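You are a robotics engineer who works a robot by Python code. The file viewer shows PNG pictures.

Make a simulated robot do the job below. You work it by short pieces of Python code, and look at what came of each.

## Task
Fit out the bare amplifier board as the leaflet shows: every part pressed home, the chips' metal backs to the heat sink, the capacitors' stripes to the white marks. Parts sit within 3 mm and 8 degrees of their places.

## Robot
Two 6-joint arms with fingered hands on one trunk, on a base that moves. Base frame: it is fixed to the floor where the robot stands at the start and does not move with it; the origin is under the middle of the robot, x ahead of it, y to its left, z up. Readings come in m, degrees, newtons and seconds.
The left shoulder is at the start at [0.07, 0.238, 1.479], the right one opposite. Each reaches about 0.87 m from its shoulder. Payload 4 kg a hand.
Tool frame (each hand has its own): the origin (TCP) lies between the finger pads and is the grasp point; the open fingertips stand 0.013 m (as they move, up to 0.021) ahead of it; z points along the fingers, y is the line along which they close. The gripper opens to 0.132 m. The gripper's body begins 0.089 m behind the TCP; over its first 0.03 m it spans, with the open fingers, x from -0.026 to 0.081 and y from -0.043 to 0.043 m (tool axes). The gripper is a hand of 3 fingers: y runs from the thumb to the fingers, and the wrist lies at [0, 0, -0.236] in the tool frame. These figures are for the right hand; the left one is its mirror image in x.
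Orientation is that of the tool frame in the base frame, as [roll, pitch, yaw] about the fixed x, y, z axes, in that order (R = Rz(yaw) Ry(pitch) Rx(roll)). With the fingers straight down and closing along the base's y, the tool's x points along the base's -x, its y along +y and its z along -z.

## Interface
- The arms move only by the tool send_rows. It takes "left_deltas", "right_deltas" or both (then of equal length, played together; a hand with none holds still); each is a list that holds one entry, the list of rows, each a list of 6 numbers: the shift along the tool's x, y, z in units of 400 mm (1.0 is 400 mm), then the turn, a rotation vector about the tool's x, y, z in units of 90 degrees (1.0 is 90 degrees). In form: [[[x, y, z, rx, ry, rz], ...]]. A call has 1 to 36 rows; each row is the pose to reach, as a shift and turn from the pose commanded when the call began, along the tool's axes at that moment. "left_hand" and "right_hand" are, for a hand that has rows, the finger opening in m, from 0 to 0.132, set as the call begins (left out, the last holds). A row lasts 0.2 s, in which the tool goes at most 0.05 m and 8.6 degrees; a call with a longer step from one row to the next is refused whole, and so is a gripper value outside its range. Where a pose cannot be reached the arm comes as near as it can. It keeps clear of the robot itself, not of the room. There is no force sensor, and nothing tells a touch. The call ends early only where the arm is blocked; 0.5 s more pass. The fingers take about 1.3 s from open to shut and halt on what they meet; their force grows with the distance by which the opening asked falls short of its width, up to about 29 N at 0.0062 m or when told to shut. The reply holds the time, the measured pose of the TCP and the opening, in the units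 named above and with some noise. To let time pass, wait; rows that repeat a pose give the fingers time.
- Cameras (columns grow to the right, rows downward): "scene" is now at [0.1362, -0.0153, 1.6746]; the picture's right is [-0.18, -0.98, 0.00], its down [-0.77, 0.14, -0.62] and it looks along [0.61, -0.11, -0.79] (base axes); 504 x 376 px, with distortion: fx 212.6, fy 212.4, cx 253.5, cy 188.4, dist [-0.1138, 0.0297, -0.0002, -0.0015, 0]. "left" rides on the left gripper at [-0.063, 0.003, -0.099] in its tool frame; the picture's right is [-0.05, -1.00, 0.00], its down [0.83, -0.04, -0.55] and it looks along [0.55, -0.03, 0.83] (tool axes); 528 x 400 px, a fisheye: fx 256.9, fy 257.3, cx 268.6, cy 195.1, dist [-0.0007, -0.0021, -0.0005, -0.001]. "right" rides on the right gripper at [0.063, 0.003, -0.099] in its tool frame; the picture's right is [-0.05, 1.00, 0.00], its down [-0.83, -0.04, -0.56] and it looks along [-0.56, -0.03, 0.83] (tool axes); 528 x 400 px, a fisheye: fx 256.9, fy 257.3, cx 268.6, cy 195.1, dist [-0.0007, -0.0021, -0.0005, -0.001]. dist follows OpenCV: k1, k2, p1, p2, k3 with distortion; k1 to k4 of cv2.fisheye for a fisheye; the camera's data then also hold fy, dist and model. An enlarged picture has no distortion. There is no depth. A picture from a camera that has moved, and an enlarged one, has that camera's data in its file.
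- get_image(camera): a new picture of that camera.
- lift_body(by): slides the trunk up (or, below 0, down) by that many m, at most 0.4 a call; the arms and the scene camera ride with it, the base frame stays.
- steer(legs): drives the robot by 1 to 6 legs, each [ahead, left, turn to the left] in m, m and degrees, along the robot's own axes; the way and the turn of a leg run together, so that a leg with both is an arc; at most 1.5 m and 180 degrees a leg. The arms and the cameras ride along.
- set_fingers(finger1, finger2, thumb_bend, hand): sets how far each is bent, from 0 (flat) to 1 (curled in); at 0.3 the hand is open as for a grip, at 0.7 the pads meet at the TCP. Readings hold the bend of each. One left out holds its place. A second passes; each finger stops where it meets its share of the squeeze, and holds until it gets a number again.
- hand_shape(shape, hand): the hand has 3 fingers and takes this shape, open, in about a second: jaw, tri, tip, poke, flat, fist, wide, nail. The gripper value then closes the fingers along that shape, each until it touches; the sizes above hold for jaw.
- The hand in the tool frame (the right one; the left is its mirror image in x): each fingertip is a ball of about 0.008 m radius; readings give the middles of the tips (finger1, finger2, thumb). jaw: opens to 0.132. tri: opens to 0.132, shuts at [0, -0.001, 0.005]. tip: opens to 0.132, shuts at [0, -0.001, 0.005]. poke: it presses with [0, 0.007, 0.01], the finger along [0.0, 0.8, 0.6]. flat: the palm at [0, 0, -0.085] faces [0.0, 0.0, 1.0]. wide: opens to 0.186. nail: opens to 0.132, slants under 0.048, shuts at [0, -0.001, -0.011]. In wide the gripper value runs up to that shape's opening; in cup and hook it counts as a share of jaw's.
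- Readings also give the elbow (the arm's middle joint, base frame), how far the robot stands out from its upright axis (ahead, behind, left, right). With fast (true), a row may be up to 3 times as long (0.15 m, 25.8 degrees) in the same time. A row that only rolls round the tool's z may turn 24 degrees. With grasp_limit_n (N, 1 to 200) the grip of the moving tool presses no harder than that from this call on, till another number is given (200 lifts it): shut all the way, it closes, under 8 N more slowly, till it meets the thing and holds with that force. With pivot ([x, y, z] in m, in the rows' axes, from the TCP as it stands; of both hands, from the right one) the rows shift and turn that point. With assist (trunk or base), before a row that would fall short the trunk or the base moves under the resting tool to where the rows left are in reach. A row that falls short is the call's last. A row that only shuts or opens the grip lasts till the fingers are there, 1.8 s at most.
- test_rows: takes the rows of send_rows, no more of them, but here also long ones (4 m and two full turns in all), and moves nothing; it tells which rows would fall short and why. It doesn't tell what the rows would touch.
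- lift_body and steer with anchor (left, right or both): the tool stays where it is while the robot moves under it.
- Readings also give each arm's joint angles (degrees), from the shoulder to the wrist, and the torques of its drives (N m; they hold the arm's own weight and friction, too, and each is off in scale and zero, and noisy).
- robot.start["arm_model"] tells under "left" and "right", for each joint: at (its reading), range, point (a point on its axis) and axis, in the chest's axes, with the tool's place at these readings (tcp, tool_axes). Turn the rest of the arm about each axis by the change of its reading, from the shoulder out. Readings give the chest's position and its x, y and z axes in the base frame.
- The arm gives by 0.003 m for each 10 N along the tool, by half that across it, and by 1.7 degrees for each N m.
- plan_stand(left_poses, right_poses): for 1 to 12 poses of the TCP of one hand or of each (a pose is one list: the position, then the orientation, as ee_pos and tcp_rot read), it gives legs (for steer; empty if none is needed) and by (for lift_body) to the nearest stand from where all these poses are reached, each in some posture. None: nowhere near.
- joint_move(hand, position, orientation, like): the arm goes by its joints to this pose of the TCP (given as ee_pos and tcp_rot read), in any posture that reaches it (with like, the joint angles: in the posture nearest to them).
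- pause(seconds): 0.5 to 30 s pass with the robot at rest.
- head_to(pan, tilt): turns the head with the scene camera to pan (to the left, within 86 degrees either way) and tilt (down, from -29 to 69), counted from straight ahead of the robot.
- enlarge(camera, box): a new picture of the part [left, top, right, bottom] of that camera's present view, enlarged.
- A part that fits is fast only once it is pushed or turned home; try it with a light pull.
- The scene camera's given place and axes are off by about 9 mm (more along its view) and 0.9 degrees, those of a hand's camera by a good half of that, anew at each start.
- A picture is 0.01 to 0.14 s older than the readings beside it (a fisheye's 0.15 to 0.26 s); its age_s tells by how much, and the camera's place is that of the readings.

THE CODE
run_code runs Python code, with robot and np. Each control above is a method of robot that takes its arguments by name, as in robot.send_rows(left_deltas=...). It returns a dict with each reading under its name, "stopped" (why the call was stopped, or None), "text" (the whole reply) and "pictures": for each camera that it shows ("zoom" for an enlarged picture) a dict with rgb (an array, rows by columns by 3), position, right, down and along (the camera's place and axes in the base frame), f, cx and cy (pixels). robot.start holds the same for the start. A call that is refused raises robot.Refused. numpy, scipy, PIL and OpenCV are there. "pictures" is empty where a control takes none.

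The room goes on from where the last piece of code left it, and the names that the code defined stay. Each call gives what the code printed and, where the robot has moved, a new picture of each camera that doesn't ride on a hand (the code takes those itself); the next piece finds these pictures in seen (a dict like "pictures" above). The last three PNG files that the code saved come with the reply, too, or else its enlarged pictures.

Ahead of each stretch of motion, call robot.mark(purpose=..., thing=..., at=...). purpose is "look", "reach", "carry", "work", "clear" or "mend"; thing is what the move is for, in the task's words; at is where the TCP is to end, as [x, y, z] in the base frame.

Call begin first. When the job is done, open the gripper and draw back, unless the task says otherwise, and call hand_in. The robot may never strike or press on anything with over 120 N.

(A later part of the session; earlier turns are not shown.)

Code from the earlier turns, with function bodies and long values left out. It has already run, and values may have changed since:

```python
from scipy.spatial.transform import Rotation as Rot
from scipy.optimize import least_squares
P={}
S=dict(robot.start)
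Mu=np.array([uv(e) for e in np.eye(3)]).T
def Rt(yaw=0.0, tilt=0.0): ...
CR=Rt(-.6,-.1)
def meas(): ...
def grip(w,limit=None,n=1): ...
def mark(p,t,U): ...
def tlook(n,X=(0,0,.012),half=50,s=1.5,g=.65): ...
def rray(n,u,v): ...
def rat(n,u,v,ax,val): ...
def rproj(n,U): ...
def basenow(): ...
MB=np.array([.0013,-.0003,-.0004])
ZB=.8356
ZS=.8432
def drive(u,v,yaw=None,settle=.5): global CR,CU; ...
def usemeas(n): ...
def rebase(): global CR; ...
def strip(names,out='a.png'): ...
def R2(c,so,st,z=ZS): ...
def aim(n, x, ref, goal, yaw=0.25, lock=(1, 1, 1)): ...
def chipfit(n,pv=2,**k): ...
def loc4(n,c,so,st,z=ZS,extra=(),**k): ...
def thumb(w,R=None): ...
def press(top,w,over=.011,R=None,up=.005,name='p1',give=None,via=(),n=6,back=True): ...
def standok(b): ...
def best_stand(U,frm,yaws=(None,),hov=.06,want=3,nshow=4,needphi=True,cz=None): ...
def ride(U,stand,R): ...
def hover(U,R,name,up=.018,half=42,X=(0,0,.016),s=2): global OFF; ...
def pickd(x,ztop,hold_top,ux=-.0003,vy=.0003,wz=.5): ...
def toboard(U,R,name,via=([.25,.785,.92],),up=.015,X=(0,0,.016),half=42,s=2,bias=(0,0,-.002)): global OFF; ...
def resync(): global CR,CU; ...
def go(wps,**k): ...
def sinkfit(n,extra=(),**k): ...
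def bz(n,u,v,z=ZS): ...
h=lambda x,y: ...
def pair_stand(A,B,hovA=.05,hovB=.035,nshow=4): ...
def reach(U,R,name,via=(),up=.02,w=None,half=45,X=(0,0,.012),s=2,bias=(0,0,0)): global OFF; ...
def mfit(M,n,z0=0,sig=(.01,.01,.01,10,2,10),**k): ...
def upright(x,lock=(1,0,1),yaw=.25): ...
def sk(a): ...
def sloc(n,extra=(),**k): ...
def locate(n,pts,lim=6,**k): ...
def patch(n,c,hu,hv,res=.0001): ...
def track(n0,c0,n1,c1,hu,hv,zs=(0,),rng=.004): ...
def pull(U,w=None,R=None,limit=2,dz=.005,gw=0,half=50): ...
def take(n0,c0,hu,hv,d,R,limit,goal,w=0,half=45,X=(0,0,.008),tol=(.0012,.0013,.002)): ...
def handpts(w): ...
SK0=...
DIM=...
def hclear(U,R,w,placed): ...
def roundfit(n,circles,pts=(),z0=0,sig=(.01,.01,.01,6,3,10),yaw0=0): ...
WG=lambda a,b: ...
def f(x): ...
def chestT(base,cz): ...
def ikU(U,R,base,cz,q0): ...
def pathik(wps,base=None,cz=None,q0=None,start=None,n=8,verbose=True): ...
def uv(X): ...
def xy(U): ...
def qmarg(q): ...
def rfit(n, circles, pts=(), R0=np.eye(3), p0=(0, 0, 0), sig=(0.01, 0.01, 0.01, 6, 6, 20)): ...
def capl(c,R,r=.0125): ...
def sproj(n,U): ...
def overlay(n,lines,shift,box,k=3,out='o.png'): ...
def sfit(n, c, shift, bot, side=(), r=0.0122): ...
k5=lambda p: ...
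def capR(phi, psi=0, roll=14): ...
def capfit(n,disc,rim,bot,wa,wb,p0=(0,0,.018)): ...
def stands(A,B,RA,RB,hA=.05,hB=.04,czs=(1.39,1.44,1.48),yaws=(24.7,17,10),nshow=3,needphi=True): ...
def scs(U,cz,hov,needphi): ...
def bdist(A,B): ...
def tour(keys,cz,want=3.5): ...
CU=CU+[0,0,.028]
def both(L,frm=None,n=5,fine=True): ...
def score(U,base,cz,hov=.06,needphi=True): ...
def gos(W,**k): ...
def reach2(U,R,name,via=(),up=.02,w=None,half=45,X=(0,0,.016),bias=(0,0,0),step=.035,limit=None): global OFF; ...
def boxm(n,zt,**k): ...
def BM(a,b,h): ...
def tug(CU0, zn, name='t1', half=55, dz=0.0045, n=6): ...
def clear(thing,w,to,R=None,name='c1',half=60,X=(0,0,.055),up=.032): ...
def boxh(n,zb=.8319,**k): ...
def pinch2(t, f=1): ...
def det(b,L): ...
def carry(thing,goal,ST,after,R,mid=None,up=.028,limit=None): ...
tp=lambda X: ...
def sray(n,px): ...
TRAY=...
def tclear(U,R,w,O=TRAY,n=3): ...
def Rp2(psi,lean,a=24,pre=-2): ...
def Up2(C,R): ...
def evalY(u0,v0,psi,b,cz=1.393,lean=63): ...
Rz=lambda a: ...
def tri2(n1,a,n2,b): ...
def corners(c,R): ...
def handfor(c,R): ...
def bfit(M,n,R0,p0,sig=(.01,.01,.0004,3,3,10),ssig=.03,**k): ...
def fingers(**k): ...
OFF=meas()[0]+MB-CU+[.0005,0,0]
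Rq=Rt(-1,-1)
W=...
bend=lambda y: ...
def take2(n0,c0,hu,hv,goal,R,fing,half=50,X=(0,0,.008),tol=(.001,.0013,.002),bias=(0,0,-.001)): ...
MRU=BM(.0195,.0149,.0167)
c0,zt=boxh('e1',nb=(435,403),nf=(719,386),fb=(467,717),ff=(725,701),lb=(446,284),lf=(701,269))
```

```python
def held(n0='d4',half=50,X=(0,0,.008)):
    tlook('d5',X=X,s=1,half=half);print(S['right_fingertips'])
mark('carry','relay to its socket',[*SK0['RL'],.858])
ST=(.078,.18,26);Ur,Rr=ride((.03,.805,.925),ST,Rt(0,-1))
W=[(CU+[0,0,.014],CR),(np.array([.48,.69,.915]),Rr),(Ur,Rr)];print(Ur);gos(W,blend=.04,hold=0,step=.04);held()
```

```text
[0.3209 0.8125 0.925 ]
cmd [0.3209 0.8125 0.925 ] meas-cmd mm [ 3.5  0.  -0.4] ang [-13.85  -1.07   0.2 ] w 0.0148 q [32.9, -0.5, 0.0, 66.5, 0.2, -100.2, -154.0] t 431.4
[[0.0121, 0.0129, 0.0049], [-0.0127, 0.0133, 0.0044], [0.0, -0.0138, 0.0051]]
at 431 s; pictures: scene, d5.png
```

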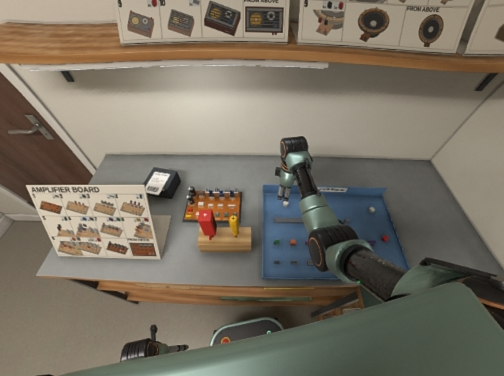

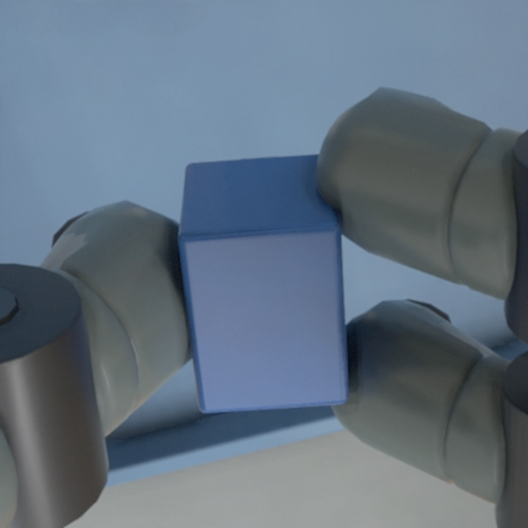

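```python
drive(*ST)
reach2((SK0['RL'][0]+.0002,SK0['RL'][1]-.0002,.870),Rt(.25,-1),'e2',up=.03,half=60,X=(0,0,.016),bias=(.0025,-.001,0))
```

```text
base [ 0.0842  0.1749 26.2   ] cmd [0.034  0.7997 0.925 ] meas-cmd mm [-5.9  4.4 -0.3] ang [ 0.65 -1.    0.05] w 0.0148 q [32.9, -0.5, 0.0, 66.5, 0.1, -100.3, -154.0] t 433.3
cmd [-0.014   0.8081  0.8707] meas-cmd mm [-5.4  4.3  0.4] ang [ 0.07 -0.75  0.03] w 0.0148 q [41.0, -4.4, 0.0, 43.0, -2.9, -84.6, -150.6] t 435.9
TCP [-0.0181  0.8121  0.8706]
at 436 s; pictures: scene, e2.png
```

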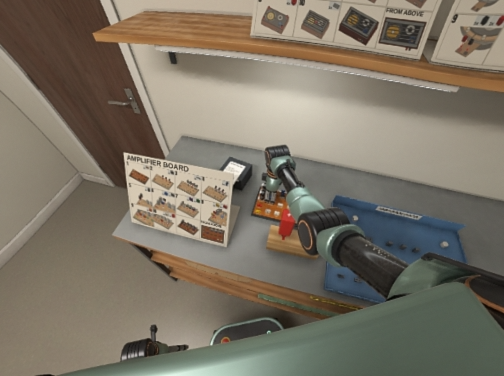

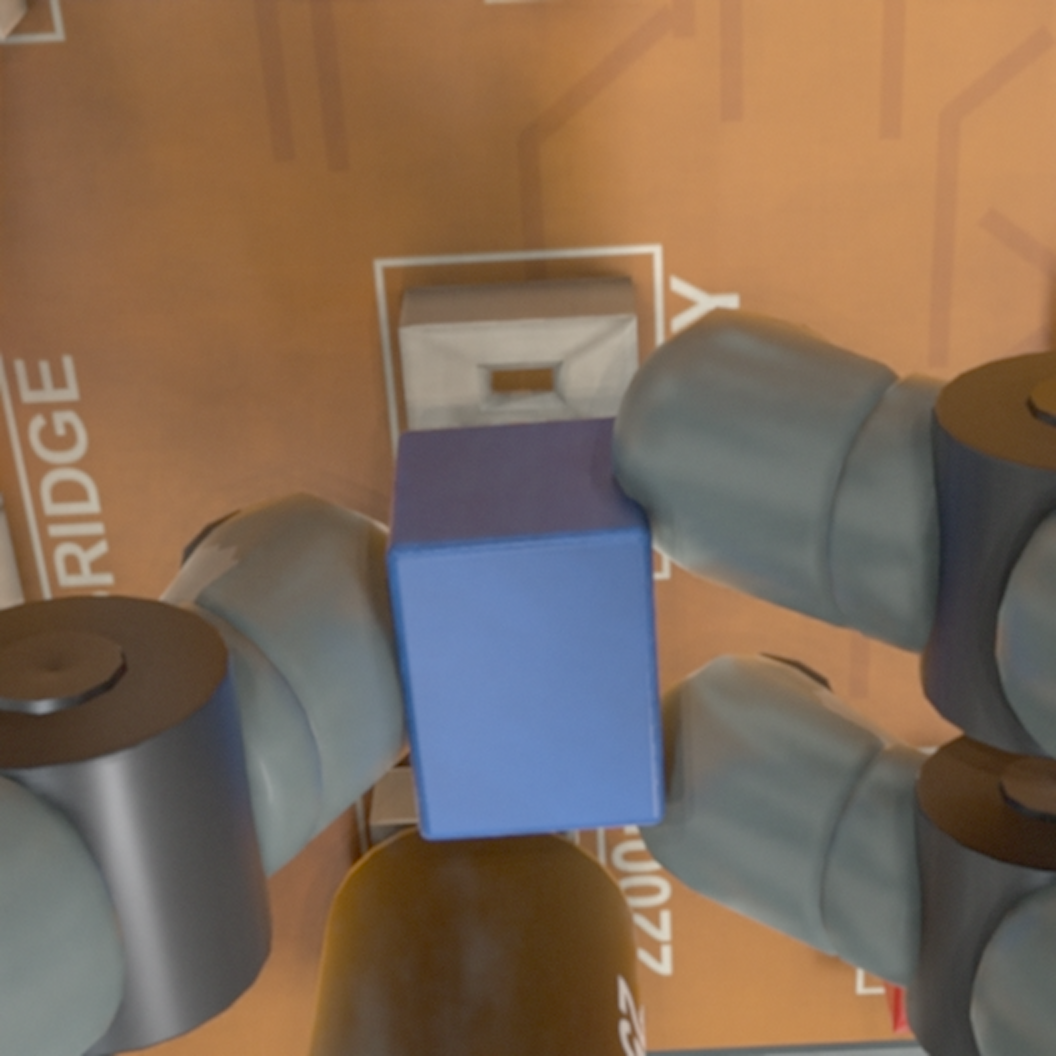

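```python
def xfit(M,n,z0,**k):
    p,R=bfit(M,n,np.eye(3),(0,0,z0),sig=(.01,.01,.0007,8,1.5,10),ssig=.012,**k);return np.r_[p,np.degrees(Rot.from_matrix(R).as_rotvec())]
T=locate('e2',[((-.0026,.8213,ZB),(378,263)),((-.0026,.8013,ZB),(658,246)),((-.0285,.8012,ZB),(667,576)),((.0135,.8407,ZB),(62,38)),((-.0702,.785,ZB),(859,991))])
x=xfit(MRU,'e2',.003,nb=(387,549),nf=(651,529),fb=(422,840),ff=(664,823),lb=(400,433))
Rx=Rot.from_rotvec(np.radians(x[3:]));print('tips',T+x[:3]+Rx.apply([0,0,-.0237]),'hole',bz('e2',521,381,.8415))
```

```text
e2 TCP in board frame [-0.0157  0.8112  0.8717] minus reading [ 2.5 -0.9  1.1] minus cmd [-1.7  3.1  1. ] rms 1.8
e2 pos mm [ 0.3 -0.3  3. ] rot [0.6 1.1 0.9] scale 1.0 rms 0.9
tips [-0.0159  0.8112  0.851 ] hole [-0.0097  0.8114]
at 436 s; pictures: none, as the robot has not moved
```

```python
U,Rn=aim('e2',x,(0,0,-.0237),(-.0159,.8111,.8385),lock=(1,0,1));print(U-CU);m0=meas()[0]
gos([(U+[0,0,.007],Rn),U],n=6,blend=.002,hold=2)
tlook('e3',X=(0,0,.016),half=60,s=2);usemeas('e3');print(meas()[0]-m0,S['right_joint torques'],S['right_fingertips'])
```

```text
[-0.      0.0001 -0.0125]
cmd [-0.014   0.8082  0.8582] meas-cmd mm [-5.8  4.3  3.5] ang [-0.38 -1.54  0.2 ] w 0.0144 q [43.4, -4.1, 0.0, 36.8, -2.1, -81.5, -150.1] t 437.8
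[-0.0004  0.0001 -0.0094] [10.24, -1.75, 0.2, 4.42, 0.23, 0.18, 0.08] [[0.0121, 0.0129, 0.0049], [-0.0127, 0.0133, 0.0044], [0.0, -0.0138, 0.0051]]
at 438 s; pictures: scene, e3.png
```

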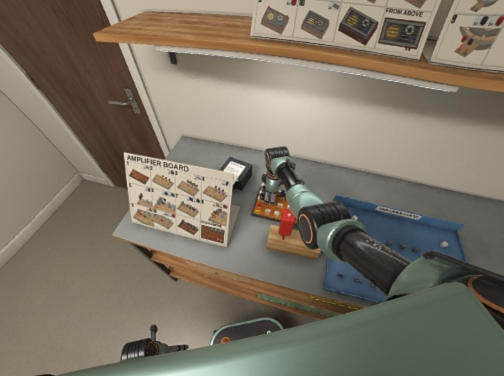

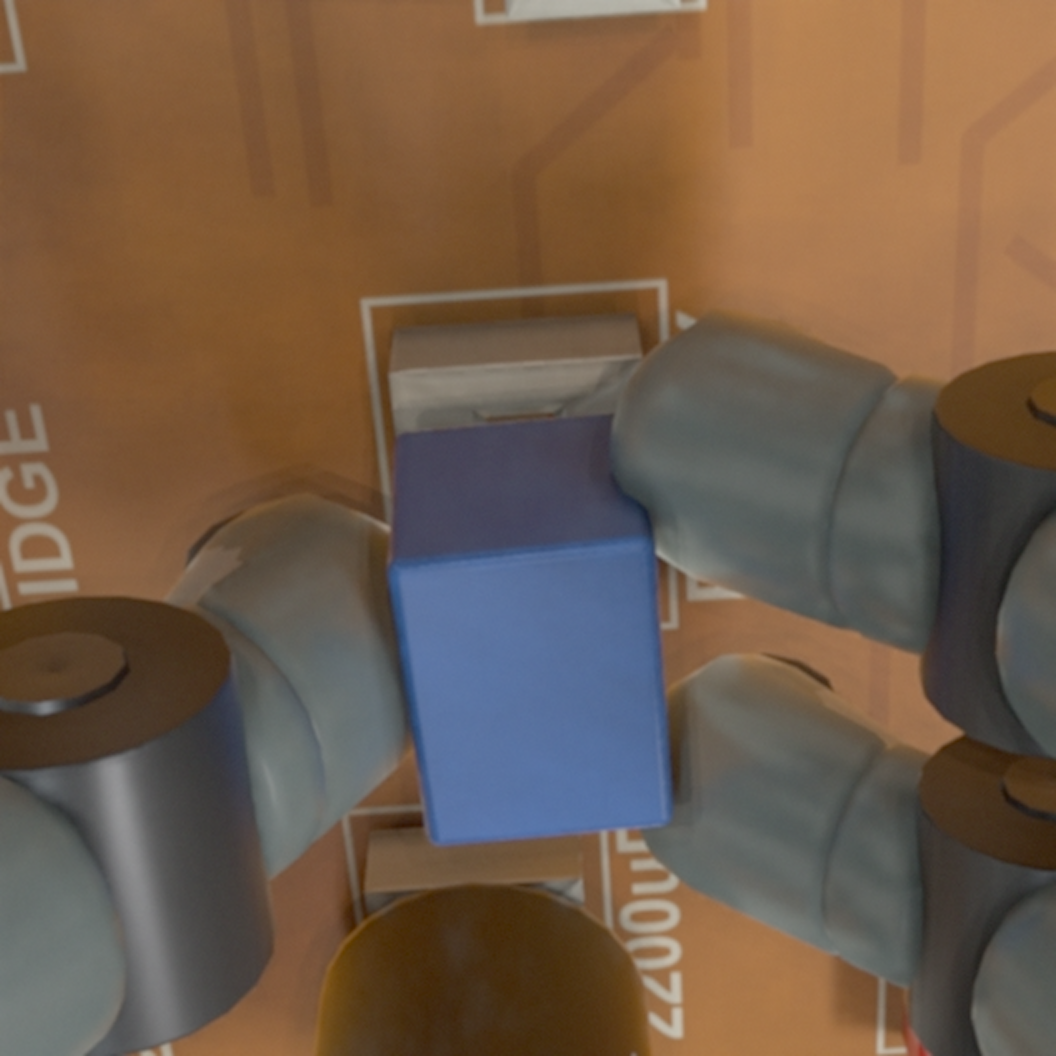

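```python
T=locate('e3',[((-.0026,.8213,ZB),(364,302)),((-.0026,.8013,ZB),(664,283)),((-.0285,.8012,ZB),(675,626)),((.0135,.8407,ZB),(22,69)),((-.0702,.785,ZB),(880,1049)),((.0147,.8122,ZB),(479,21)),((-.0429,.8272,ZB),(346,813))])
for n_,K in [('e2',dict(nb=(387,549),nf=(651,529),fb=(422,840),ff=(664,823),lb=(400,433))),('e3',dict(nb=(388,566),nf=(655,540),fb=(429,846),ff=(671,825),lb=(397,434)))]:
    p,R_=bfit(MRU,n_,np.eye(3),(0,0,.0032),sig=(.01,.01,.0007,8,8,10),ssig=.012,**K);print('tips',P[n_]['T']+p+R_@[.00655,0,-.0237],P[n_]['T']+p+R_@[-.00655,0,-.0237])
print('slot edge',bz('e3',520,411,.8415))
```

```text
e3 TCP in board frame [-0.0166  0.8115  0.8615] minus reading [ 1.9 -0.7  0.3] minus cmd [-2.6  3.3  3.3] rms 1.6
e2 pos mm [ 0.4 -0.3  3.2] rot [0.6 1.2 0.9] scale 0.999 rms 0.9
tips [-0.0093  0.8113  0.851 ] [-0.0224  0.8111  0.8513]
e3 pos mm [-0.2 -0.5  3.3] rot [ 0.5 -1.7  1.4] scale 1.003 rms 0.8
tips [-0.0095  0.8115  0.8413] [-0.0226  0.8111  0.8409]
slot edge [-0.0086  0.8113]
at 438 s; pictures: none, as the robot has not moved
```

```python
mark('work','press relay home',[*SK0['RL'],.856]);CU0=CU+[.0006,0,0];m0=meas()[0]
fingers(finger1=.694,finger2=.694,thumb_bend=.688)
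gos([CU+[.0012,-.0002,-.006],CU+[.0052,-.0028,-.019]],n=9,hold=2,blend=.003)
tlook('e4',X=(0,0,.016),half=60,s=2);usemeas('e4');print(meas()[0]-m0,S['right_joint torques'],S['right_fingertips'])
```

```text
tips [[0.0121, 0.0129, 0.0049], [-0.0127, 0.0133, 0.0044], [0.0, -0.0138, 0.0051]] [0.67, 0.67, 0.66] w 0.0148 t 439.1
cmd [-0.0088  0.8054  0.8392] meas-cmd mm [-10.3   3.6  11. ] ang [-0.31 -1.28  0.49] w 0.0133 q [44.2, -3.9, 0.0, 32.9, -1.7, -78.1, -150.2] t 441.8
[ 0.0007 -0.0035 -0.0114] [5.23, 4.39, 0.25, 1.22, -1.47, 0.57, 0.0] [[0.0115, 0.0087, 0.0049], [-0.0121, 0.0102, 0.0048], [-0.0004, -0.0162, 0.0031]]
at 442 s; pictures: scene, e4.png
```

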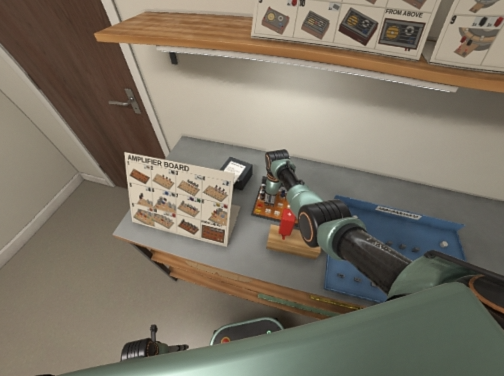

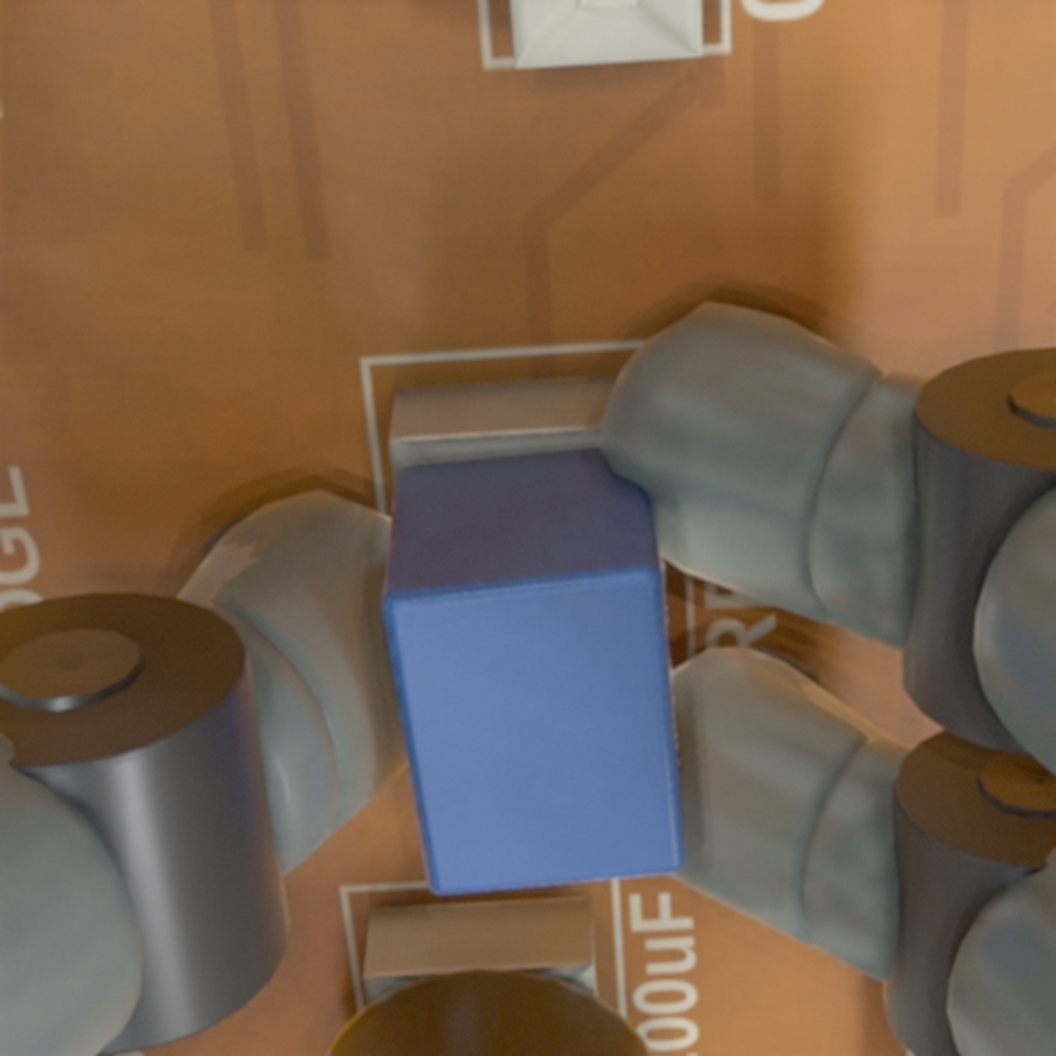

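```python
T=locate('e4',[((-.0026,.8213,ZB),(364,361)),((.0147,.8122,ZB),(486,67)),((.0147,.7985,ZB),(728,50)),((-.0429,.8272,ZB),(343,890)),((-.0046,.8194,ZS),(389,441))])
p,R_=bfit(MRU,'e4',np.eye(3),(0,0,.008),sig=(.01,.01,.004,8,3,10),ssig=.005,nb=(382,601),nf=(661,569),fb=(431,896),ff=(684,871),lb=(397,469),lf=(601,449)) if False else bfit(MRU,'e4',np.eye(3),(0,0,.008),sig=(.01,.01,.004,8,3,10),ssig=.005,nb=(382,601),nf=(661,569),fb=(431,896),ff=(684,871),lb=(397,469))
print('top',T+p,'bottom',T+p+R_@[0,0,-.0167]);print('low edge if at u=-.0064',rat('e4',397,469,'u',-.0064-T[0])+T,rat('e4',560,452,'u',-.0064-T[0])+T)
```

```text
e4 TCP in board frame [-0.0167  0.8121  0.8505] minus reading [1.1 3.3 0.7] minus cmd [-7.9  6.6 11.3] rms 1.4
e4 pos mm [ 1.  -0.7  9.6] rot [0.1 0.8 2.5] scale 1.0 rms 1.2
top [-0.0157  0.8114  0.8601] bottom [-0.0159  0.8114  0.8434]
low edge if at u=-.0064 [-0.0064  0.8192  0.8434] [-0.0064  0.8094  0.8424]
at 442 s; pictures: none, as the robot has not moved
```

```python
go([np.array([CU0[0],CU0[1],.8505])],n=3,hold=0,quiet=True)
go([CU+[0,0,.002]],grip=.025,n=1,hold=1,quiet=True)
OFF=np.array([-.0028,.0033,.001]);w=.025
U=press((-.0161,.8112,.8599),w,over=.014,R=Rt(0,0),up=.006,via=[CU+[0,0,.024]],n=7)
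print(meas()[0]+MB)
```

```text
cmd [-0.0083  0.7834  0.8575] meas-cmd mm [-10.8  10.8  17.6] ang [0.35 1.95 0.8 ] w 0.0236 q [34.2, -5.8, 0.0, 54.4, -5.0, -86.7, -150.5] t 447.5
[-1.32, 1.1, 0.18, -2.23, -0.21, -2.33, 0.11]
[-0.0177  0.7939  0.8747]
at 447 s; pictures: scene, p1.png
```

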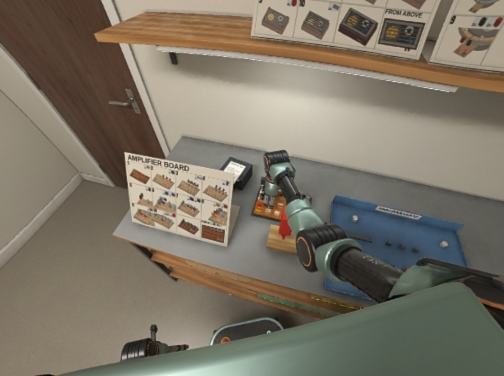

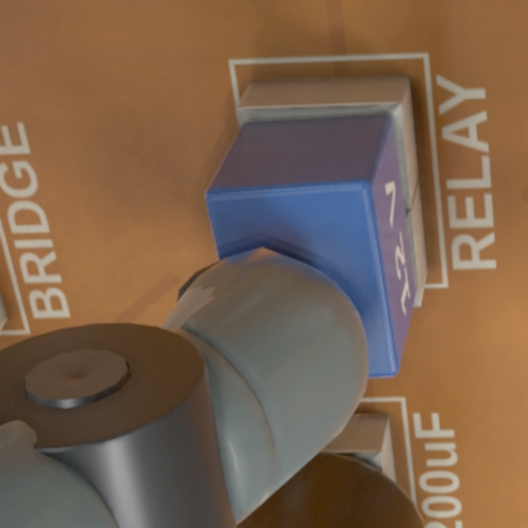

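```python
mark('clear','relay',[-.01,.79,.91])
go([U+[0,0,.004],U+[0,0,.022],U+[.02,0,.045]],blend=.01,hold=0,step=.02)
tlook('c1',X=(-.02,-.01,.06),half=70,s=2);usemeas('c1');P['c1']['T']=meas()[0]+MB
PC1=np.array([.0062,0,.0045])
def Up1(C,R): return np.array(C)-Mu@R@PC1
Rq=Rt(-32.7,-1);mark('reach','green capacitor',[.2994,.6451,.845])
reach2(Up1((.2994,.6451,.842),Rq)+[0,0,.02],Rq,'n1',via=[((.20,.78,.92),Rt(-20,0))],up=.02,w=.014,half=45,X=(.006,0,.018),bias=(.001,0,0))
```

```text
cmd [0.0067 0.7869 0.9165] meas-cmd mm [-4.2  4.5  0.1] ang [ 0.17 -0.17  0.24] w 0.0248 q [32.3, -4.2, 0.0, 65.8, -3.3, -98.2, -152.0] t 449.1
cmd [0.2961 0.6443 0.8667] meas-cmd mm [-5.3  4.2 -0.9] ang [-32.63  -0.98  -0.32] w 0.014 q [-18.4, 39.7, 0.0, 108.2, 38.0, -86.6, -109.5] t 453.2
TCP [0.2922 0.6482 0.8654]
at 453 s; pictures: scene, c1.png, n1.png
```

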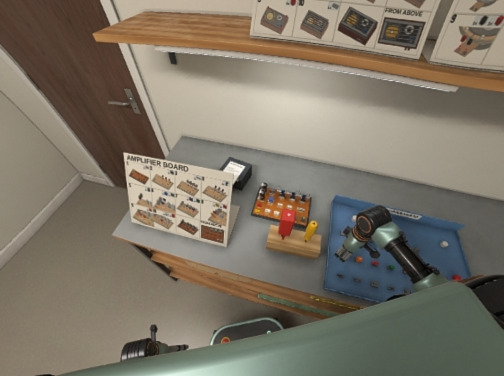

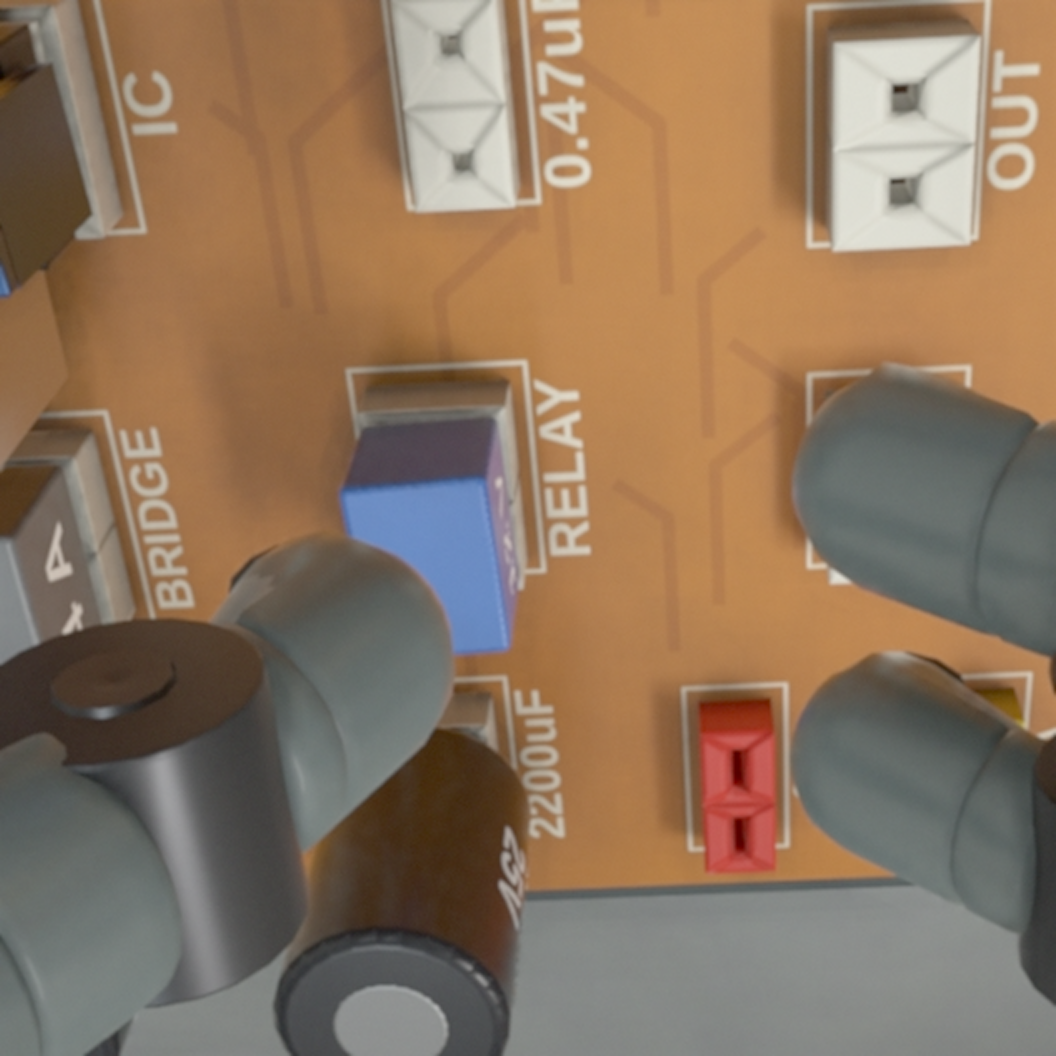

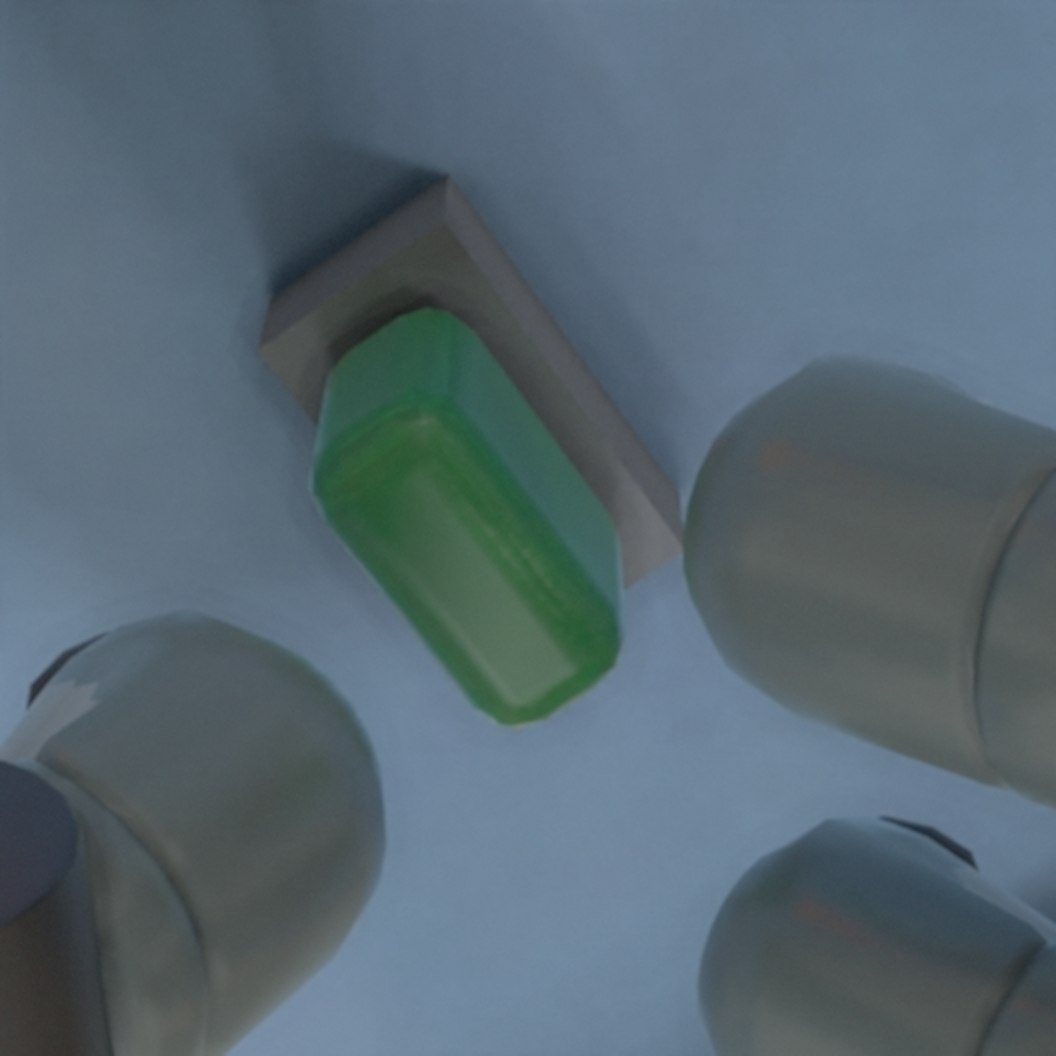

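```python
T=locate('c1',[((-.0026,.8213,ZB),(349,371)),((-.0026,.8013,ZB),(526,362)),((-.0285,.8012,ZB),(544,571)),((.0135,.8407,ZB),(143,232)),((-.0062,.8494,ZB),(106,412)),((-.0429,.8073,ZB),(505,678)),((-.0454,.7853,ZB),(684,689)),((-.0702,.785,ZB),(692,848)),((.0147,.7985,ZB),(539,203))])
for nm,px,z_ in [('F1hR',(451,43),.8415),('F1hL',(462,162),.8415),('O2hR',(905,96),.8415),('O2hL',(903,191),.8415),('O2o br',(810,7),ZB),('O2o bl',(810,245),ZB),('O2o fl',(976,239),ZB),('O1o br',(810,376),ZB),('O1o fr',(969,368),ZB),('O1o bl',(810,566),ZB),('A3o fr',(786,685),ZB),('A3o fl',(787,846),ZB),('A3hR',(740,769),.8415),('A3hL',(741,837),.8415),('A1o fr',(1031,674),ZB),('RL top nb',(340,492),.86),('RL top nf',(489,481),.86)]: print(nm,bz('c1',*px,z_))
T=P['n1']['T'];hc=[bz('n1',*p_,.8318) for p_ in [(258,350),(447,226),(683,550)]];print(hc,(hc[0]+hc[2])/2,rat('n1',449,175,'u',hc[1][0]-T[0])+T)
def rbfit(n,pts,dims,r,p0,sig=(.01,.01,.0005,3,1.5,10),dsig=None,yaw0=0):
    # rounded box (origin: top centre) fitted to silhouette points
    o=rray(n,0,0)[0];D=np.array([rray(n,*p)[1] for p in pts]);x0=np.r_[p0,0,0,yaw0,dims,r];sg=np.r_[sig,[1e-6]*4 if dsig is None else dsig];ts=np.linspace(.08,.2,1500)
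    def f(x):
        R=Rot.from_rotvec(np.radians(x[3:6])).as_matrix();c=x[:3]+R@[0,0,-x[8]/2];Q=((o-c)+D[:,None]*ts[None,:,None])@R;e=np.abs(Q)-(x[6:9]/2-x[9])
        sd=np.linalg.norm(np.maximum(e,0),axis=2)+np.minimum(e.max(2),0)-x[9];return np.r_[sd.min(1)/.0001,(x-x0)/sg]
    s=least_squares(f,x0,x_scale=[.001]*3+[1]*3+[.001]*4,diff_step=None);x=s.x;print(n,'pos mm',(x[:3]*1000).round(1),'rot',x[3:6].round(1),'dims',(x[6:]*1000).round(1),'rms mm',(np.sqrt((s.fun[:-10]**2).mean())*.1).round(2));return x
SIL=[(432,308),(400,317),(360,340),(333,368),(320,430),(313,490),(325,520),(380,590),(440,665),(480,710),(512,726),(550,715),(590,690),(617,660),(622,600),(620,535),(600,500),(540,420),(490,350),(460,318)]
cH=(hc[0]+hc[2])/2
for zt in(.845,.847): x=rbfit('n1',SIL,(.017,.008,zt-.8318),.0025,np.r_[cH,zt]-T,sig=(.0004,.0004,.002,.3,.3,3),dsig=(.003,.003,.003,.001));print(x[:3]+T,x[2]+T[2]-x[8])
```

```text
c1 TCP in board frame [0.0038 0.7897 0.9162] minus reading [ 0.  -1.4 -0.1] minus cmd [-2.9  2.8 -0.3] rms 1.1
F1hR [0.0321 0.8054]
F1hL [0.0208 0.8055]
O2hR [0.0251 0.7609]
O2hL [0.0158 0.7608]
O2o br [0.0327 0.7699]
O2o bl [0.0089 0.7698]
O2o fl [0.0088 0.752 ]
O1o br [-0.0057  0.7697]
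O1o fr [-0.0056  0.752 ]
O1o bl [-0.0293  0.7697]
A3o fr [-0.0456  0.7726]
A3o fl [-0.0703  0.7725]
A3hR [-0.054   0.7787]
A3hL [-0.0643  0.7788]
A1o fr [-0.0455  0.7423]
RL top nb [-0.0064  0.8191]
RL top nf [-0.0059  0.804 ]
[array([0.3091, 0.6537]), array([0.3086, 0.6418]), array([0.287, 0.642])] [0.298  0.6478] [0.3086 0.6419 0.8226]
n1 pos mm [  5.7  -0.2 -17.1] rot [-0.1  0.  -0.7] dims [18.1  8.9 17.1  3.1] rms mm 0.05
[0.2978 0.648  0.8484] 0.8312227897030804
n1 pos mm [  5.8  -0.3 -16.8] rot [-0.1  0.  -0.7] dims [18.   8.9 17.2  3.1] rms mm 0.05
[0.2979 0.6479 0.8486] 0.8314691490042267
at 453 s; pictures: none, as the robot has not moved
```

```python
DIM['F1']=DIM['F2']=(.018,.0089,.860);DIM['RL']=(.0195,.0149,.860);placed=['C1','C2','BR','RL']
def Rp1(psi,lean,a=-31.5,pre=0): return Mu.T@Rot.from_euler('zyz',[a,lean,psi],degrees=True).as_matrix()@Mu@Rt(0,pre)
for k,pl in(('F1',placed),('F2',placed+['F1'])):
  for lean in (0,10,16,22):
    R_=Rp1(0,lean);print(k,lean,[hclear(Up1((*SK0[k],.860-dp),R_),R_,w_,pl) for dp,w_ in((.006,.004),(.006,.010),(.010,.004))],ikU(Up1((*SK0[k],.854),R_),R_,basenow(),1.393,[36,-4,0,48,0,-85,-120])[0].round(0))
R_=Rp1(-.7,16);print(ikU(Up1((.298,.648,.8425),R_),R_,basenow(),1.393,S['right_joint angles'])[0].round(0),tclear(Up1((.298,.648,.8425),R_),R_,.014,{k:v for k,v in TRAY.items() if k!='gA'}))
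```

```text
F1 0 ['RL:0.8', 'clip1:-0.0', 'clip1:-0.2'] [  37.   -2.    0.   47.   -1.  -84. -121.]
F1 10 ['clip1:2.5', 'clip1:1.7', 'F1:1.0'] [  32.    2.    0.   55.   11.  -83. -125.]
F1 16 ['tab2:2.0', 'tab2:0.5', 'tab2:0.6'] [  30.    5.    0.   57.   19.  -81. -127.]
F1 22 ['tab2:-2.6', 'tab2:-4.5', 'tab2:-3.3'] [  28.    7.    0.   59.   27.  -79. -129.]
F2 0 ['tab2:0.4', 'tab2:-1.0', 'tab2:-1.3'] [  32.    3.    0.   55.    2.  -88. -124.]
F2 10 ['clip2:1.1', 'clip2:-0.2', 'clip2:0.1'] [  28.    7.    0.   61.   15.  -85. -126.]
F2 16 ['clip2:2.0', 'clip2:1.2', 'F2:1.0'] [  26.   10.    0.   62.   24.  -83. -128.]
F2 22 ['tab3:-0.5', 'tab3:-2.3', 'tab3:-1.1'] [  24.   12.    0.   63.   32.  -80. -130.]
[ -24.   49.    0.  100.   60.  -64. -119.] hgA:5.9#21 lwall:7.2#42 floor:9.3#0
at 453 s; pictures: none, as the robot has not moved
```

```python
GD=((.018,.0089,.0171),.0031)
Rq=Rp1(-.7,12);goal=Mu@Rq@PC1+[0,0,.0062];d=x[:3]-goal+[0,0,-.0012];print(d);m0=meas()[0]
gos([(CU+d*[1,1,.35],Rq),(CU+d,Rq)],step=.012,blend=.004,hold=2)
tlook('n2',X=(.006,0,.006),half=45,s=2);usemeas('n2');P['n2']['T']=meas()[0]+MB;print(meas()[0]-m0,goal)
```

```text
[ 0.0016  0.003  -0.0187]
cmd [0.2977 0.6473 0.848 ] meas-cmd mm [-5.1  4.8 -0.6] ang [-32.37  -3.11  11.81] w 0.014 q [-24.2, 47.2, 0.0, 103.1, 54.1, -67.9, -114.5] t 455.4
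[ 0.0018  0.0036 -0.0185] [ 0.0042 -0.0033  0.0007]
at 455 s; pictures: scene, n2.png
```

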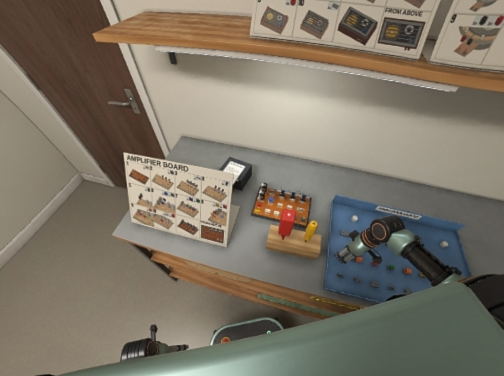

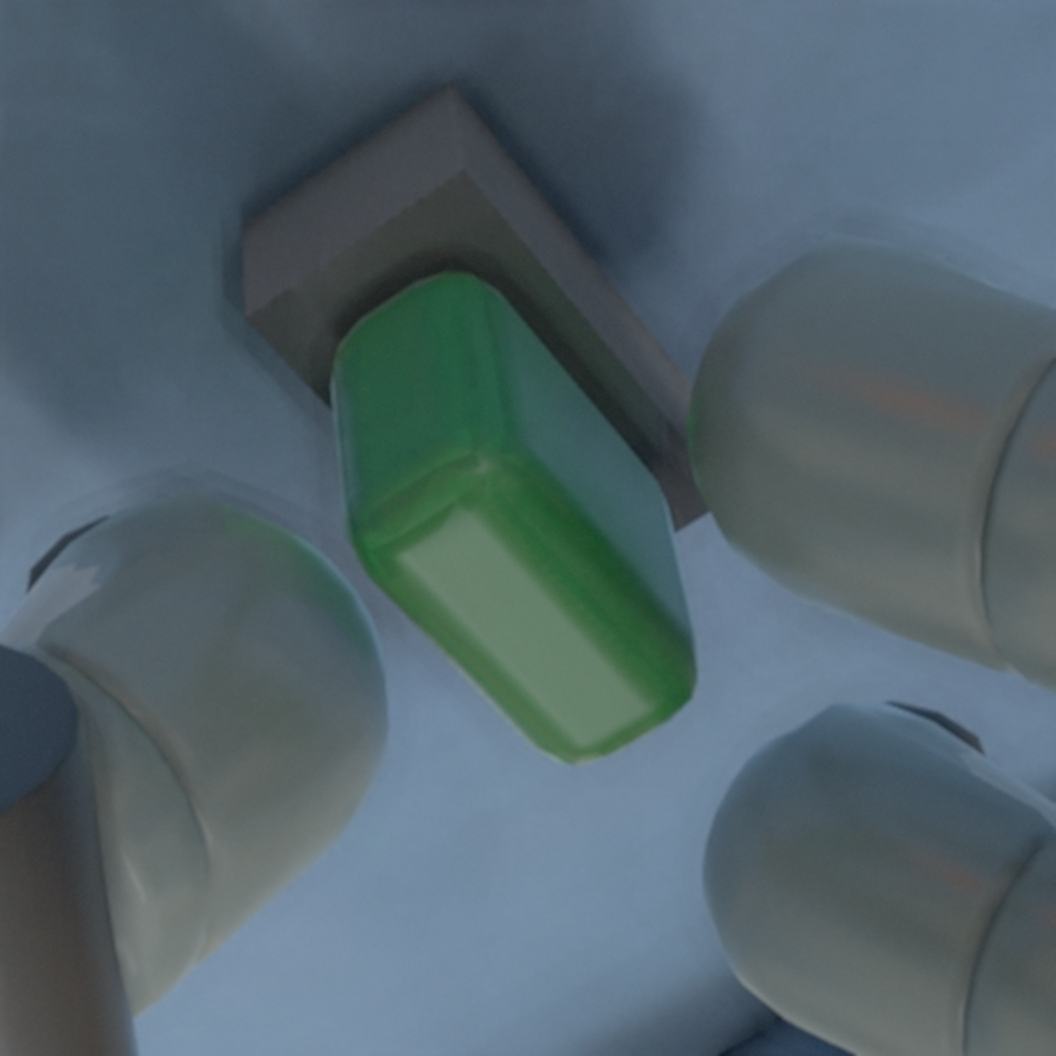

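```python
x2_=rbfit('n2',[(452,271),(420,280),(370,312),(338,348),(331,400),(346,520),(360,565),(420,632),(520,730),(572,764),(610,755),(665,720),(695,685),(692,620),(668,510),(600,415),(500,295)],*GD,goal,sig=(.01,.01,.001,.5,.5,3))
e=x2_[:3]-goal;print(e)
assert np.abs(e).max()<.0016
def lift(fing,X,half=45,up=.018):
    fingers(**fing);tlook('d3',X=X,s=1,half=half);usemeas('d3')
    gos([CU+[0,0,up]],n=4,hold=1,quiet=True);print(S['right_fingertips']);tlook('d4',X=X,s=1,half=half);usemeas('d4');strip(['d3','d4'])
lift(dict(finger1=.705,thumb_bend=.696),(.006,0,.006))
```

```text
n2 pos mm [ 5.3 -3.4  1.5] rot [ 0.1 -0.1 -0.4] dims [18.   8.9 17.1  3.1] rms mm 0.06
[ 0.0011 -0.0001  0.0008]
tips [[0.0121, 0.009, 0.0052], [-0.0118, 0.0154, 0.0047], [0.0001, -0.0111, 0.0052]] [0.69, 0.66, 0.7] w 0.0075 t 456.6
[[0.0129, 0.0082, 0.0058], [-0.0118, 0.0154, 0.0047], [0.0001, -0.0111, 0.0052]]
at 458 s; pictures: scene, a.png
```

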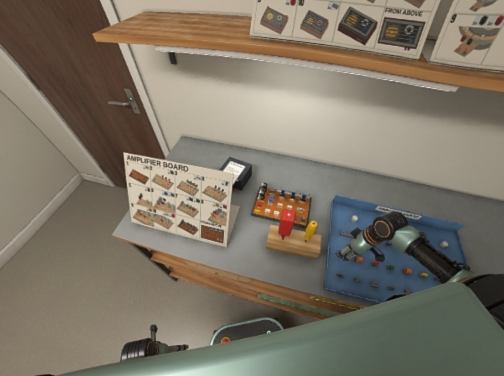

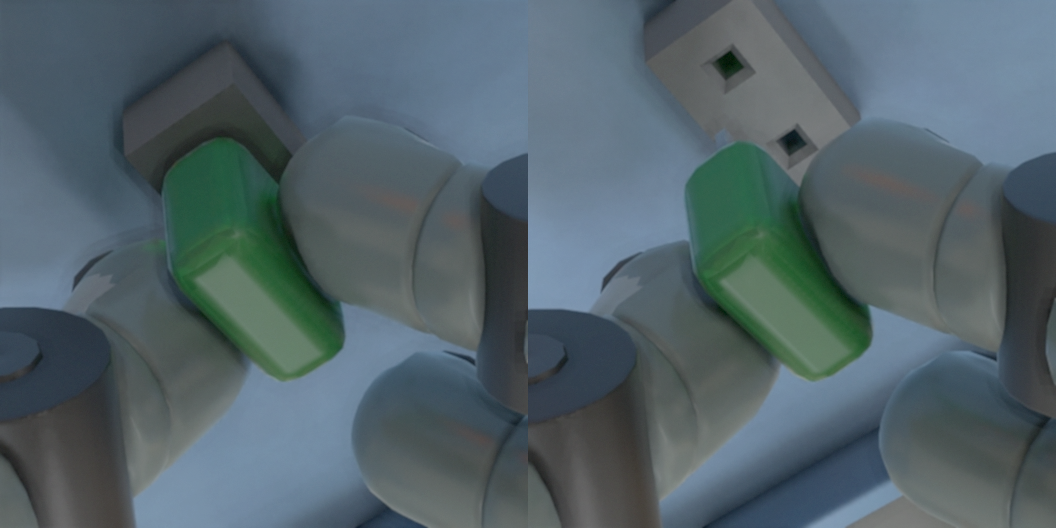

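```python
mark('carry','green capacitor to socket F1',[*SK0['F1'],.858])
Rq=Rp1(.25,12);Uh=np.array([.0263,.8055,.8725])-x2_[:3]
VERB=True;reach2(Uh,Rq,'n3',via=[((.285,.68,.905),Rq),((.17,.79,.918),Rq),((.04,.80,.91),Rq)],up=.02,half=60,X=(.006,0,.014),step=.04);VERB=False;print(S['right_fingertips'])
```

```text
at [0.289 0.676 0.906] q [ -20.   55.    0.  107.   61.  -72. -111.] err 0.0 clr 0.169 elbow [0.519 0.426 1.212]
 at [0.174 0.786 0.919] q [  15.   25.    0.   85.   35.  -95. -123.] err 0.0 clr 0.125 elbow [0.341 0.494 1.12 ]
 at [0.044 0.796 0.911] q [  26.    6.    0.   73.   16.  -94. -123.] err 0.0 clr 0.068 elbow [0.222 0.507 1.121]
 at [0.025 0.805 0.892] q [  29.    4.    0.   65.   14.  -89. -124.] err 0.0 clr 0.055 elbow [0.205 0.516 1.13 ]
 at [0.025 0.805 0.872] q [  30.    4.    0.   61.   14.  -86. -125.] err 0.0 clr 0.044 elbow [0.203 0.517 1.131]
 min [ -24.    4.    0.   61.   14.  -96. -125.] max [  30.   55.    0.  107.   61.  -69. -111.] maxstep 11.0 err 0.0 clr 0.044
cmd [0.0253 0.8047 0.8721] meas-cmd mm [-10.7   2.8  -2.3] ang [-31.14  -3.28  11.72] w 0.0068 q [29.4, 3.1, 0.0, 61.3, 13.6, -85.5, -124.1] t 461.2
TCP [0.0159 0.8073 0.8694]
[[0.0129, 0.0082, 0.0058], [-0.0118, 0.0154, 0.0047], [0.0001, -0.0111, 0.0052]]
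at 461 s; pictures: scene, n3.png
```

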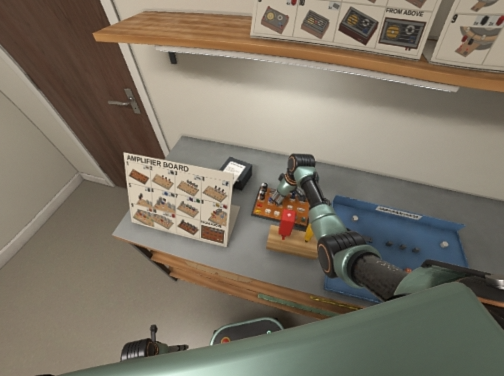

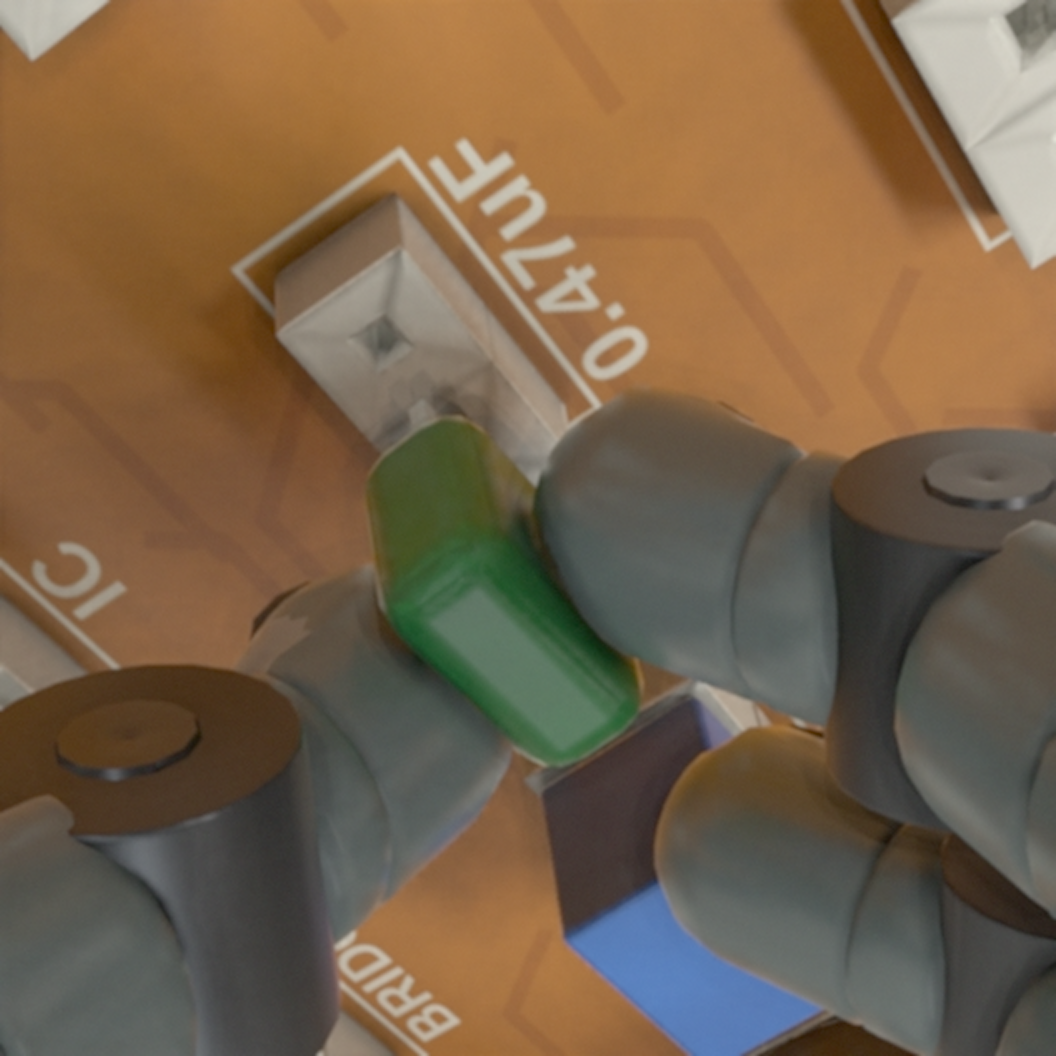

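```python
T=locate('n3',[((.0089,.7698,ZB),(989,247)),((-.0063,.8191,.860),(565,937)),((.0377,.8123,ZB),(236,270)),((.0377,.7986,ZB),(400,150)),((.0316,.8056,.8415),(381,341))],lim=10)
print([bz('n3',*p_,z_).round(4) for p_,z_ in [((236,270),ZB),((400,150),ZB),((381,341),.8415),((275,335),ZS),((400,249),ZS),((31,60),ZS)]])
x=rbfit('n3',[(455,418),(425,425),(390,450),(370,478),(368,510),(380,580),(397,630),(450,683),(520,748),(555,766),(590,755),(630,722),(641,690),(500,455),(520,478)],*GD,x2_[:3],sig=(.002,.002,.0007,6,6,8))
Rx=Rot.from_rotvec(np.radians(x[3:6]));tip=x[:3]+Rx.apply([.0054,0,-.0171-.0068]);print('tipR',T+tip,rproj('n3',tip),'seen',rat('n3',421,408,'z',tip[2])+T)
```

```text
n3 TCP in board frame [0.017  0.8067 0.8694] minus reading [ 1.1 -0.6 -0. ] minus cmd [-8.4  1.9 -2.8] rms 5.3
[array([0.0381, 0.8122]), array([0.0382, 0.7985]), array([0.0309, 0.8059]), array([0.0361, 0.8106]), array([0.0361, 0.8006]), array([0.0582, 0.8107])]
n3 pos mm [ 5.3 -2.8  0.6] rot [4.2 0.5 2. ] dims [18.   8.9 17.1  3.1] rms mm 0.09
tipR [0.0274 0.8058 0.8461] [[418.3563 413.3676]] seen [0.0276 0.8054 0.8461]
at 461 s; pictures: none, as the robot has not moved
```

```python
U,Rn=aim('n3',x[:6],(0,0,-.0239),(.0266,.8056,.8428),lock=(1,0,1));print(U-CU);m0=meas()[0]
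gos([(U+[0,0,.003],Rn),U],n=4,blend=.001,hold=2)
tlook('n4',X=(.006,0,.014),half=60,s=2);usemeas('n4');print(meas()[0]-m0,S['right_joint torques'])
```

```text
[ 0.0046  0.0018 -0.0034]
cmd [0.0299 0.8066 0.8687] meas-cmd mm [-7.7  3.6  0.6] ang [-33.01  -7.38  10.54] w 0.0068 q [32.9, 4.6, 0.0, 55.2, 16.5, -86.9, -123.7] t 462.5
[ 0.0077  0.0027 -0.0005] [10.85, 1.03, 0.29, 5.83, 0.25, -0.07, 0.05]
at 463 s; pictures: scene, n4.png
```

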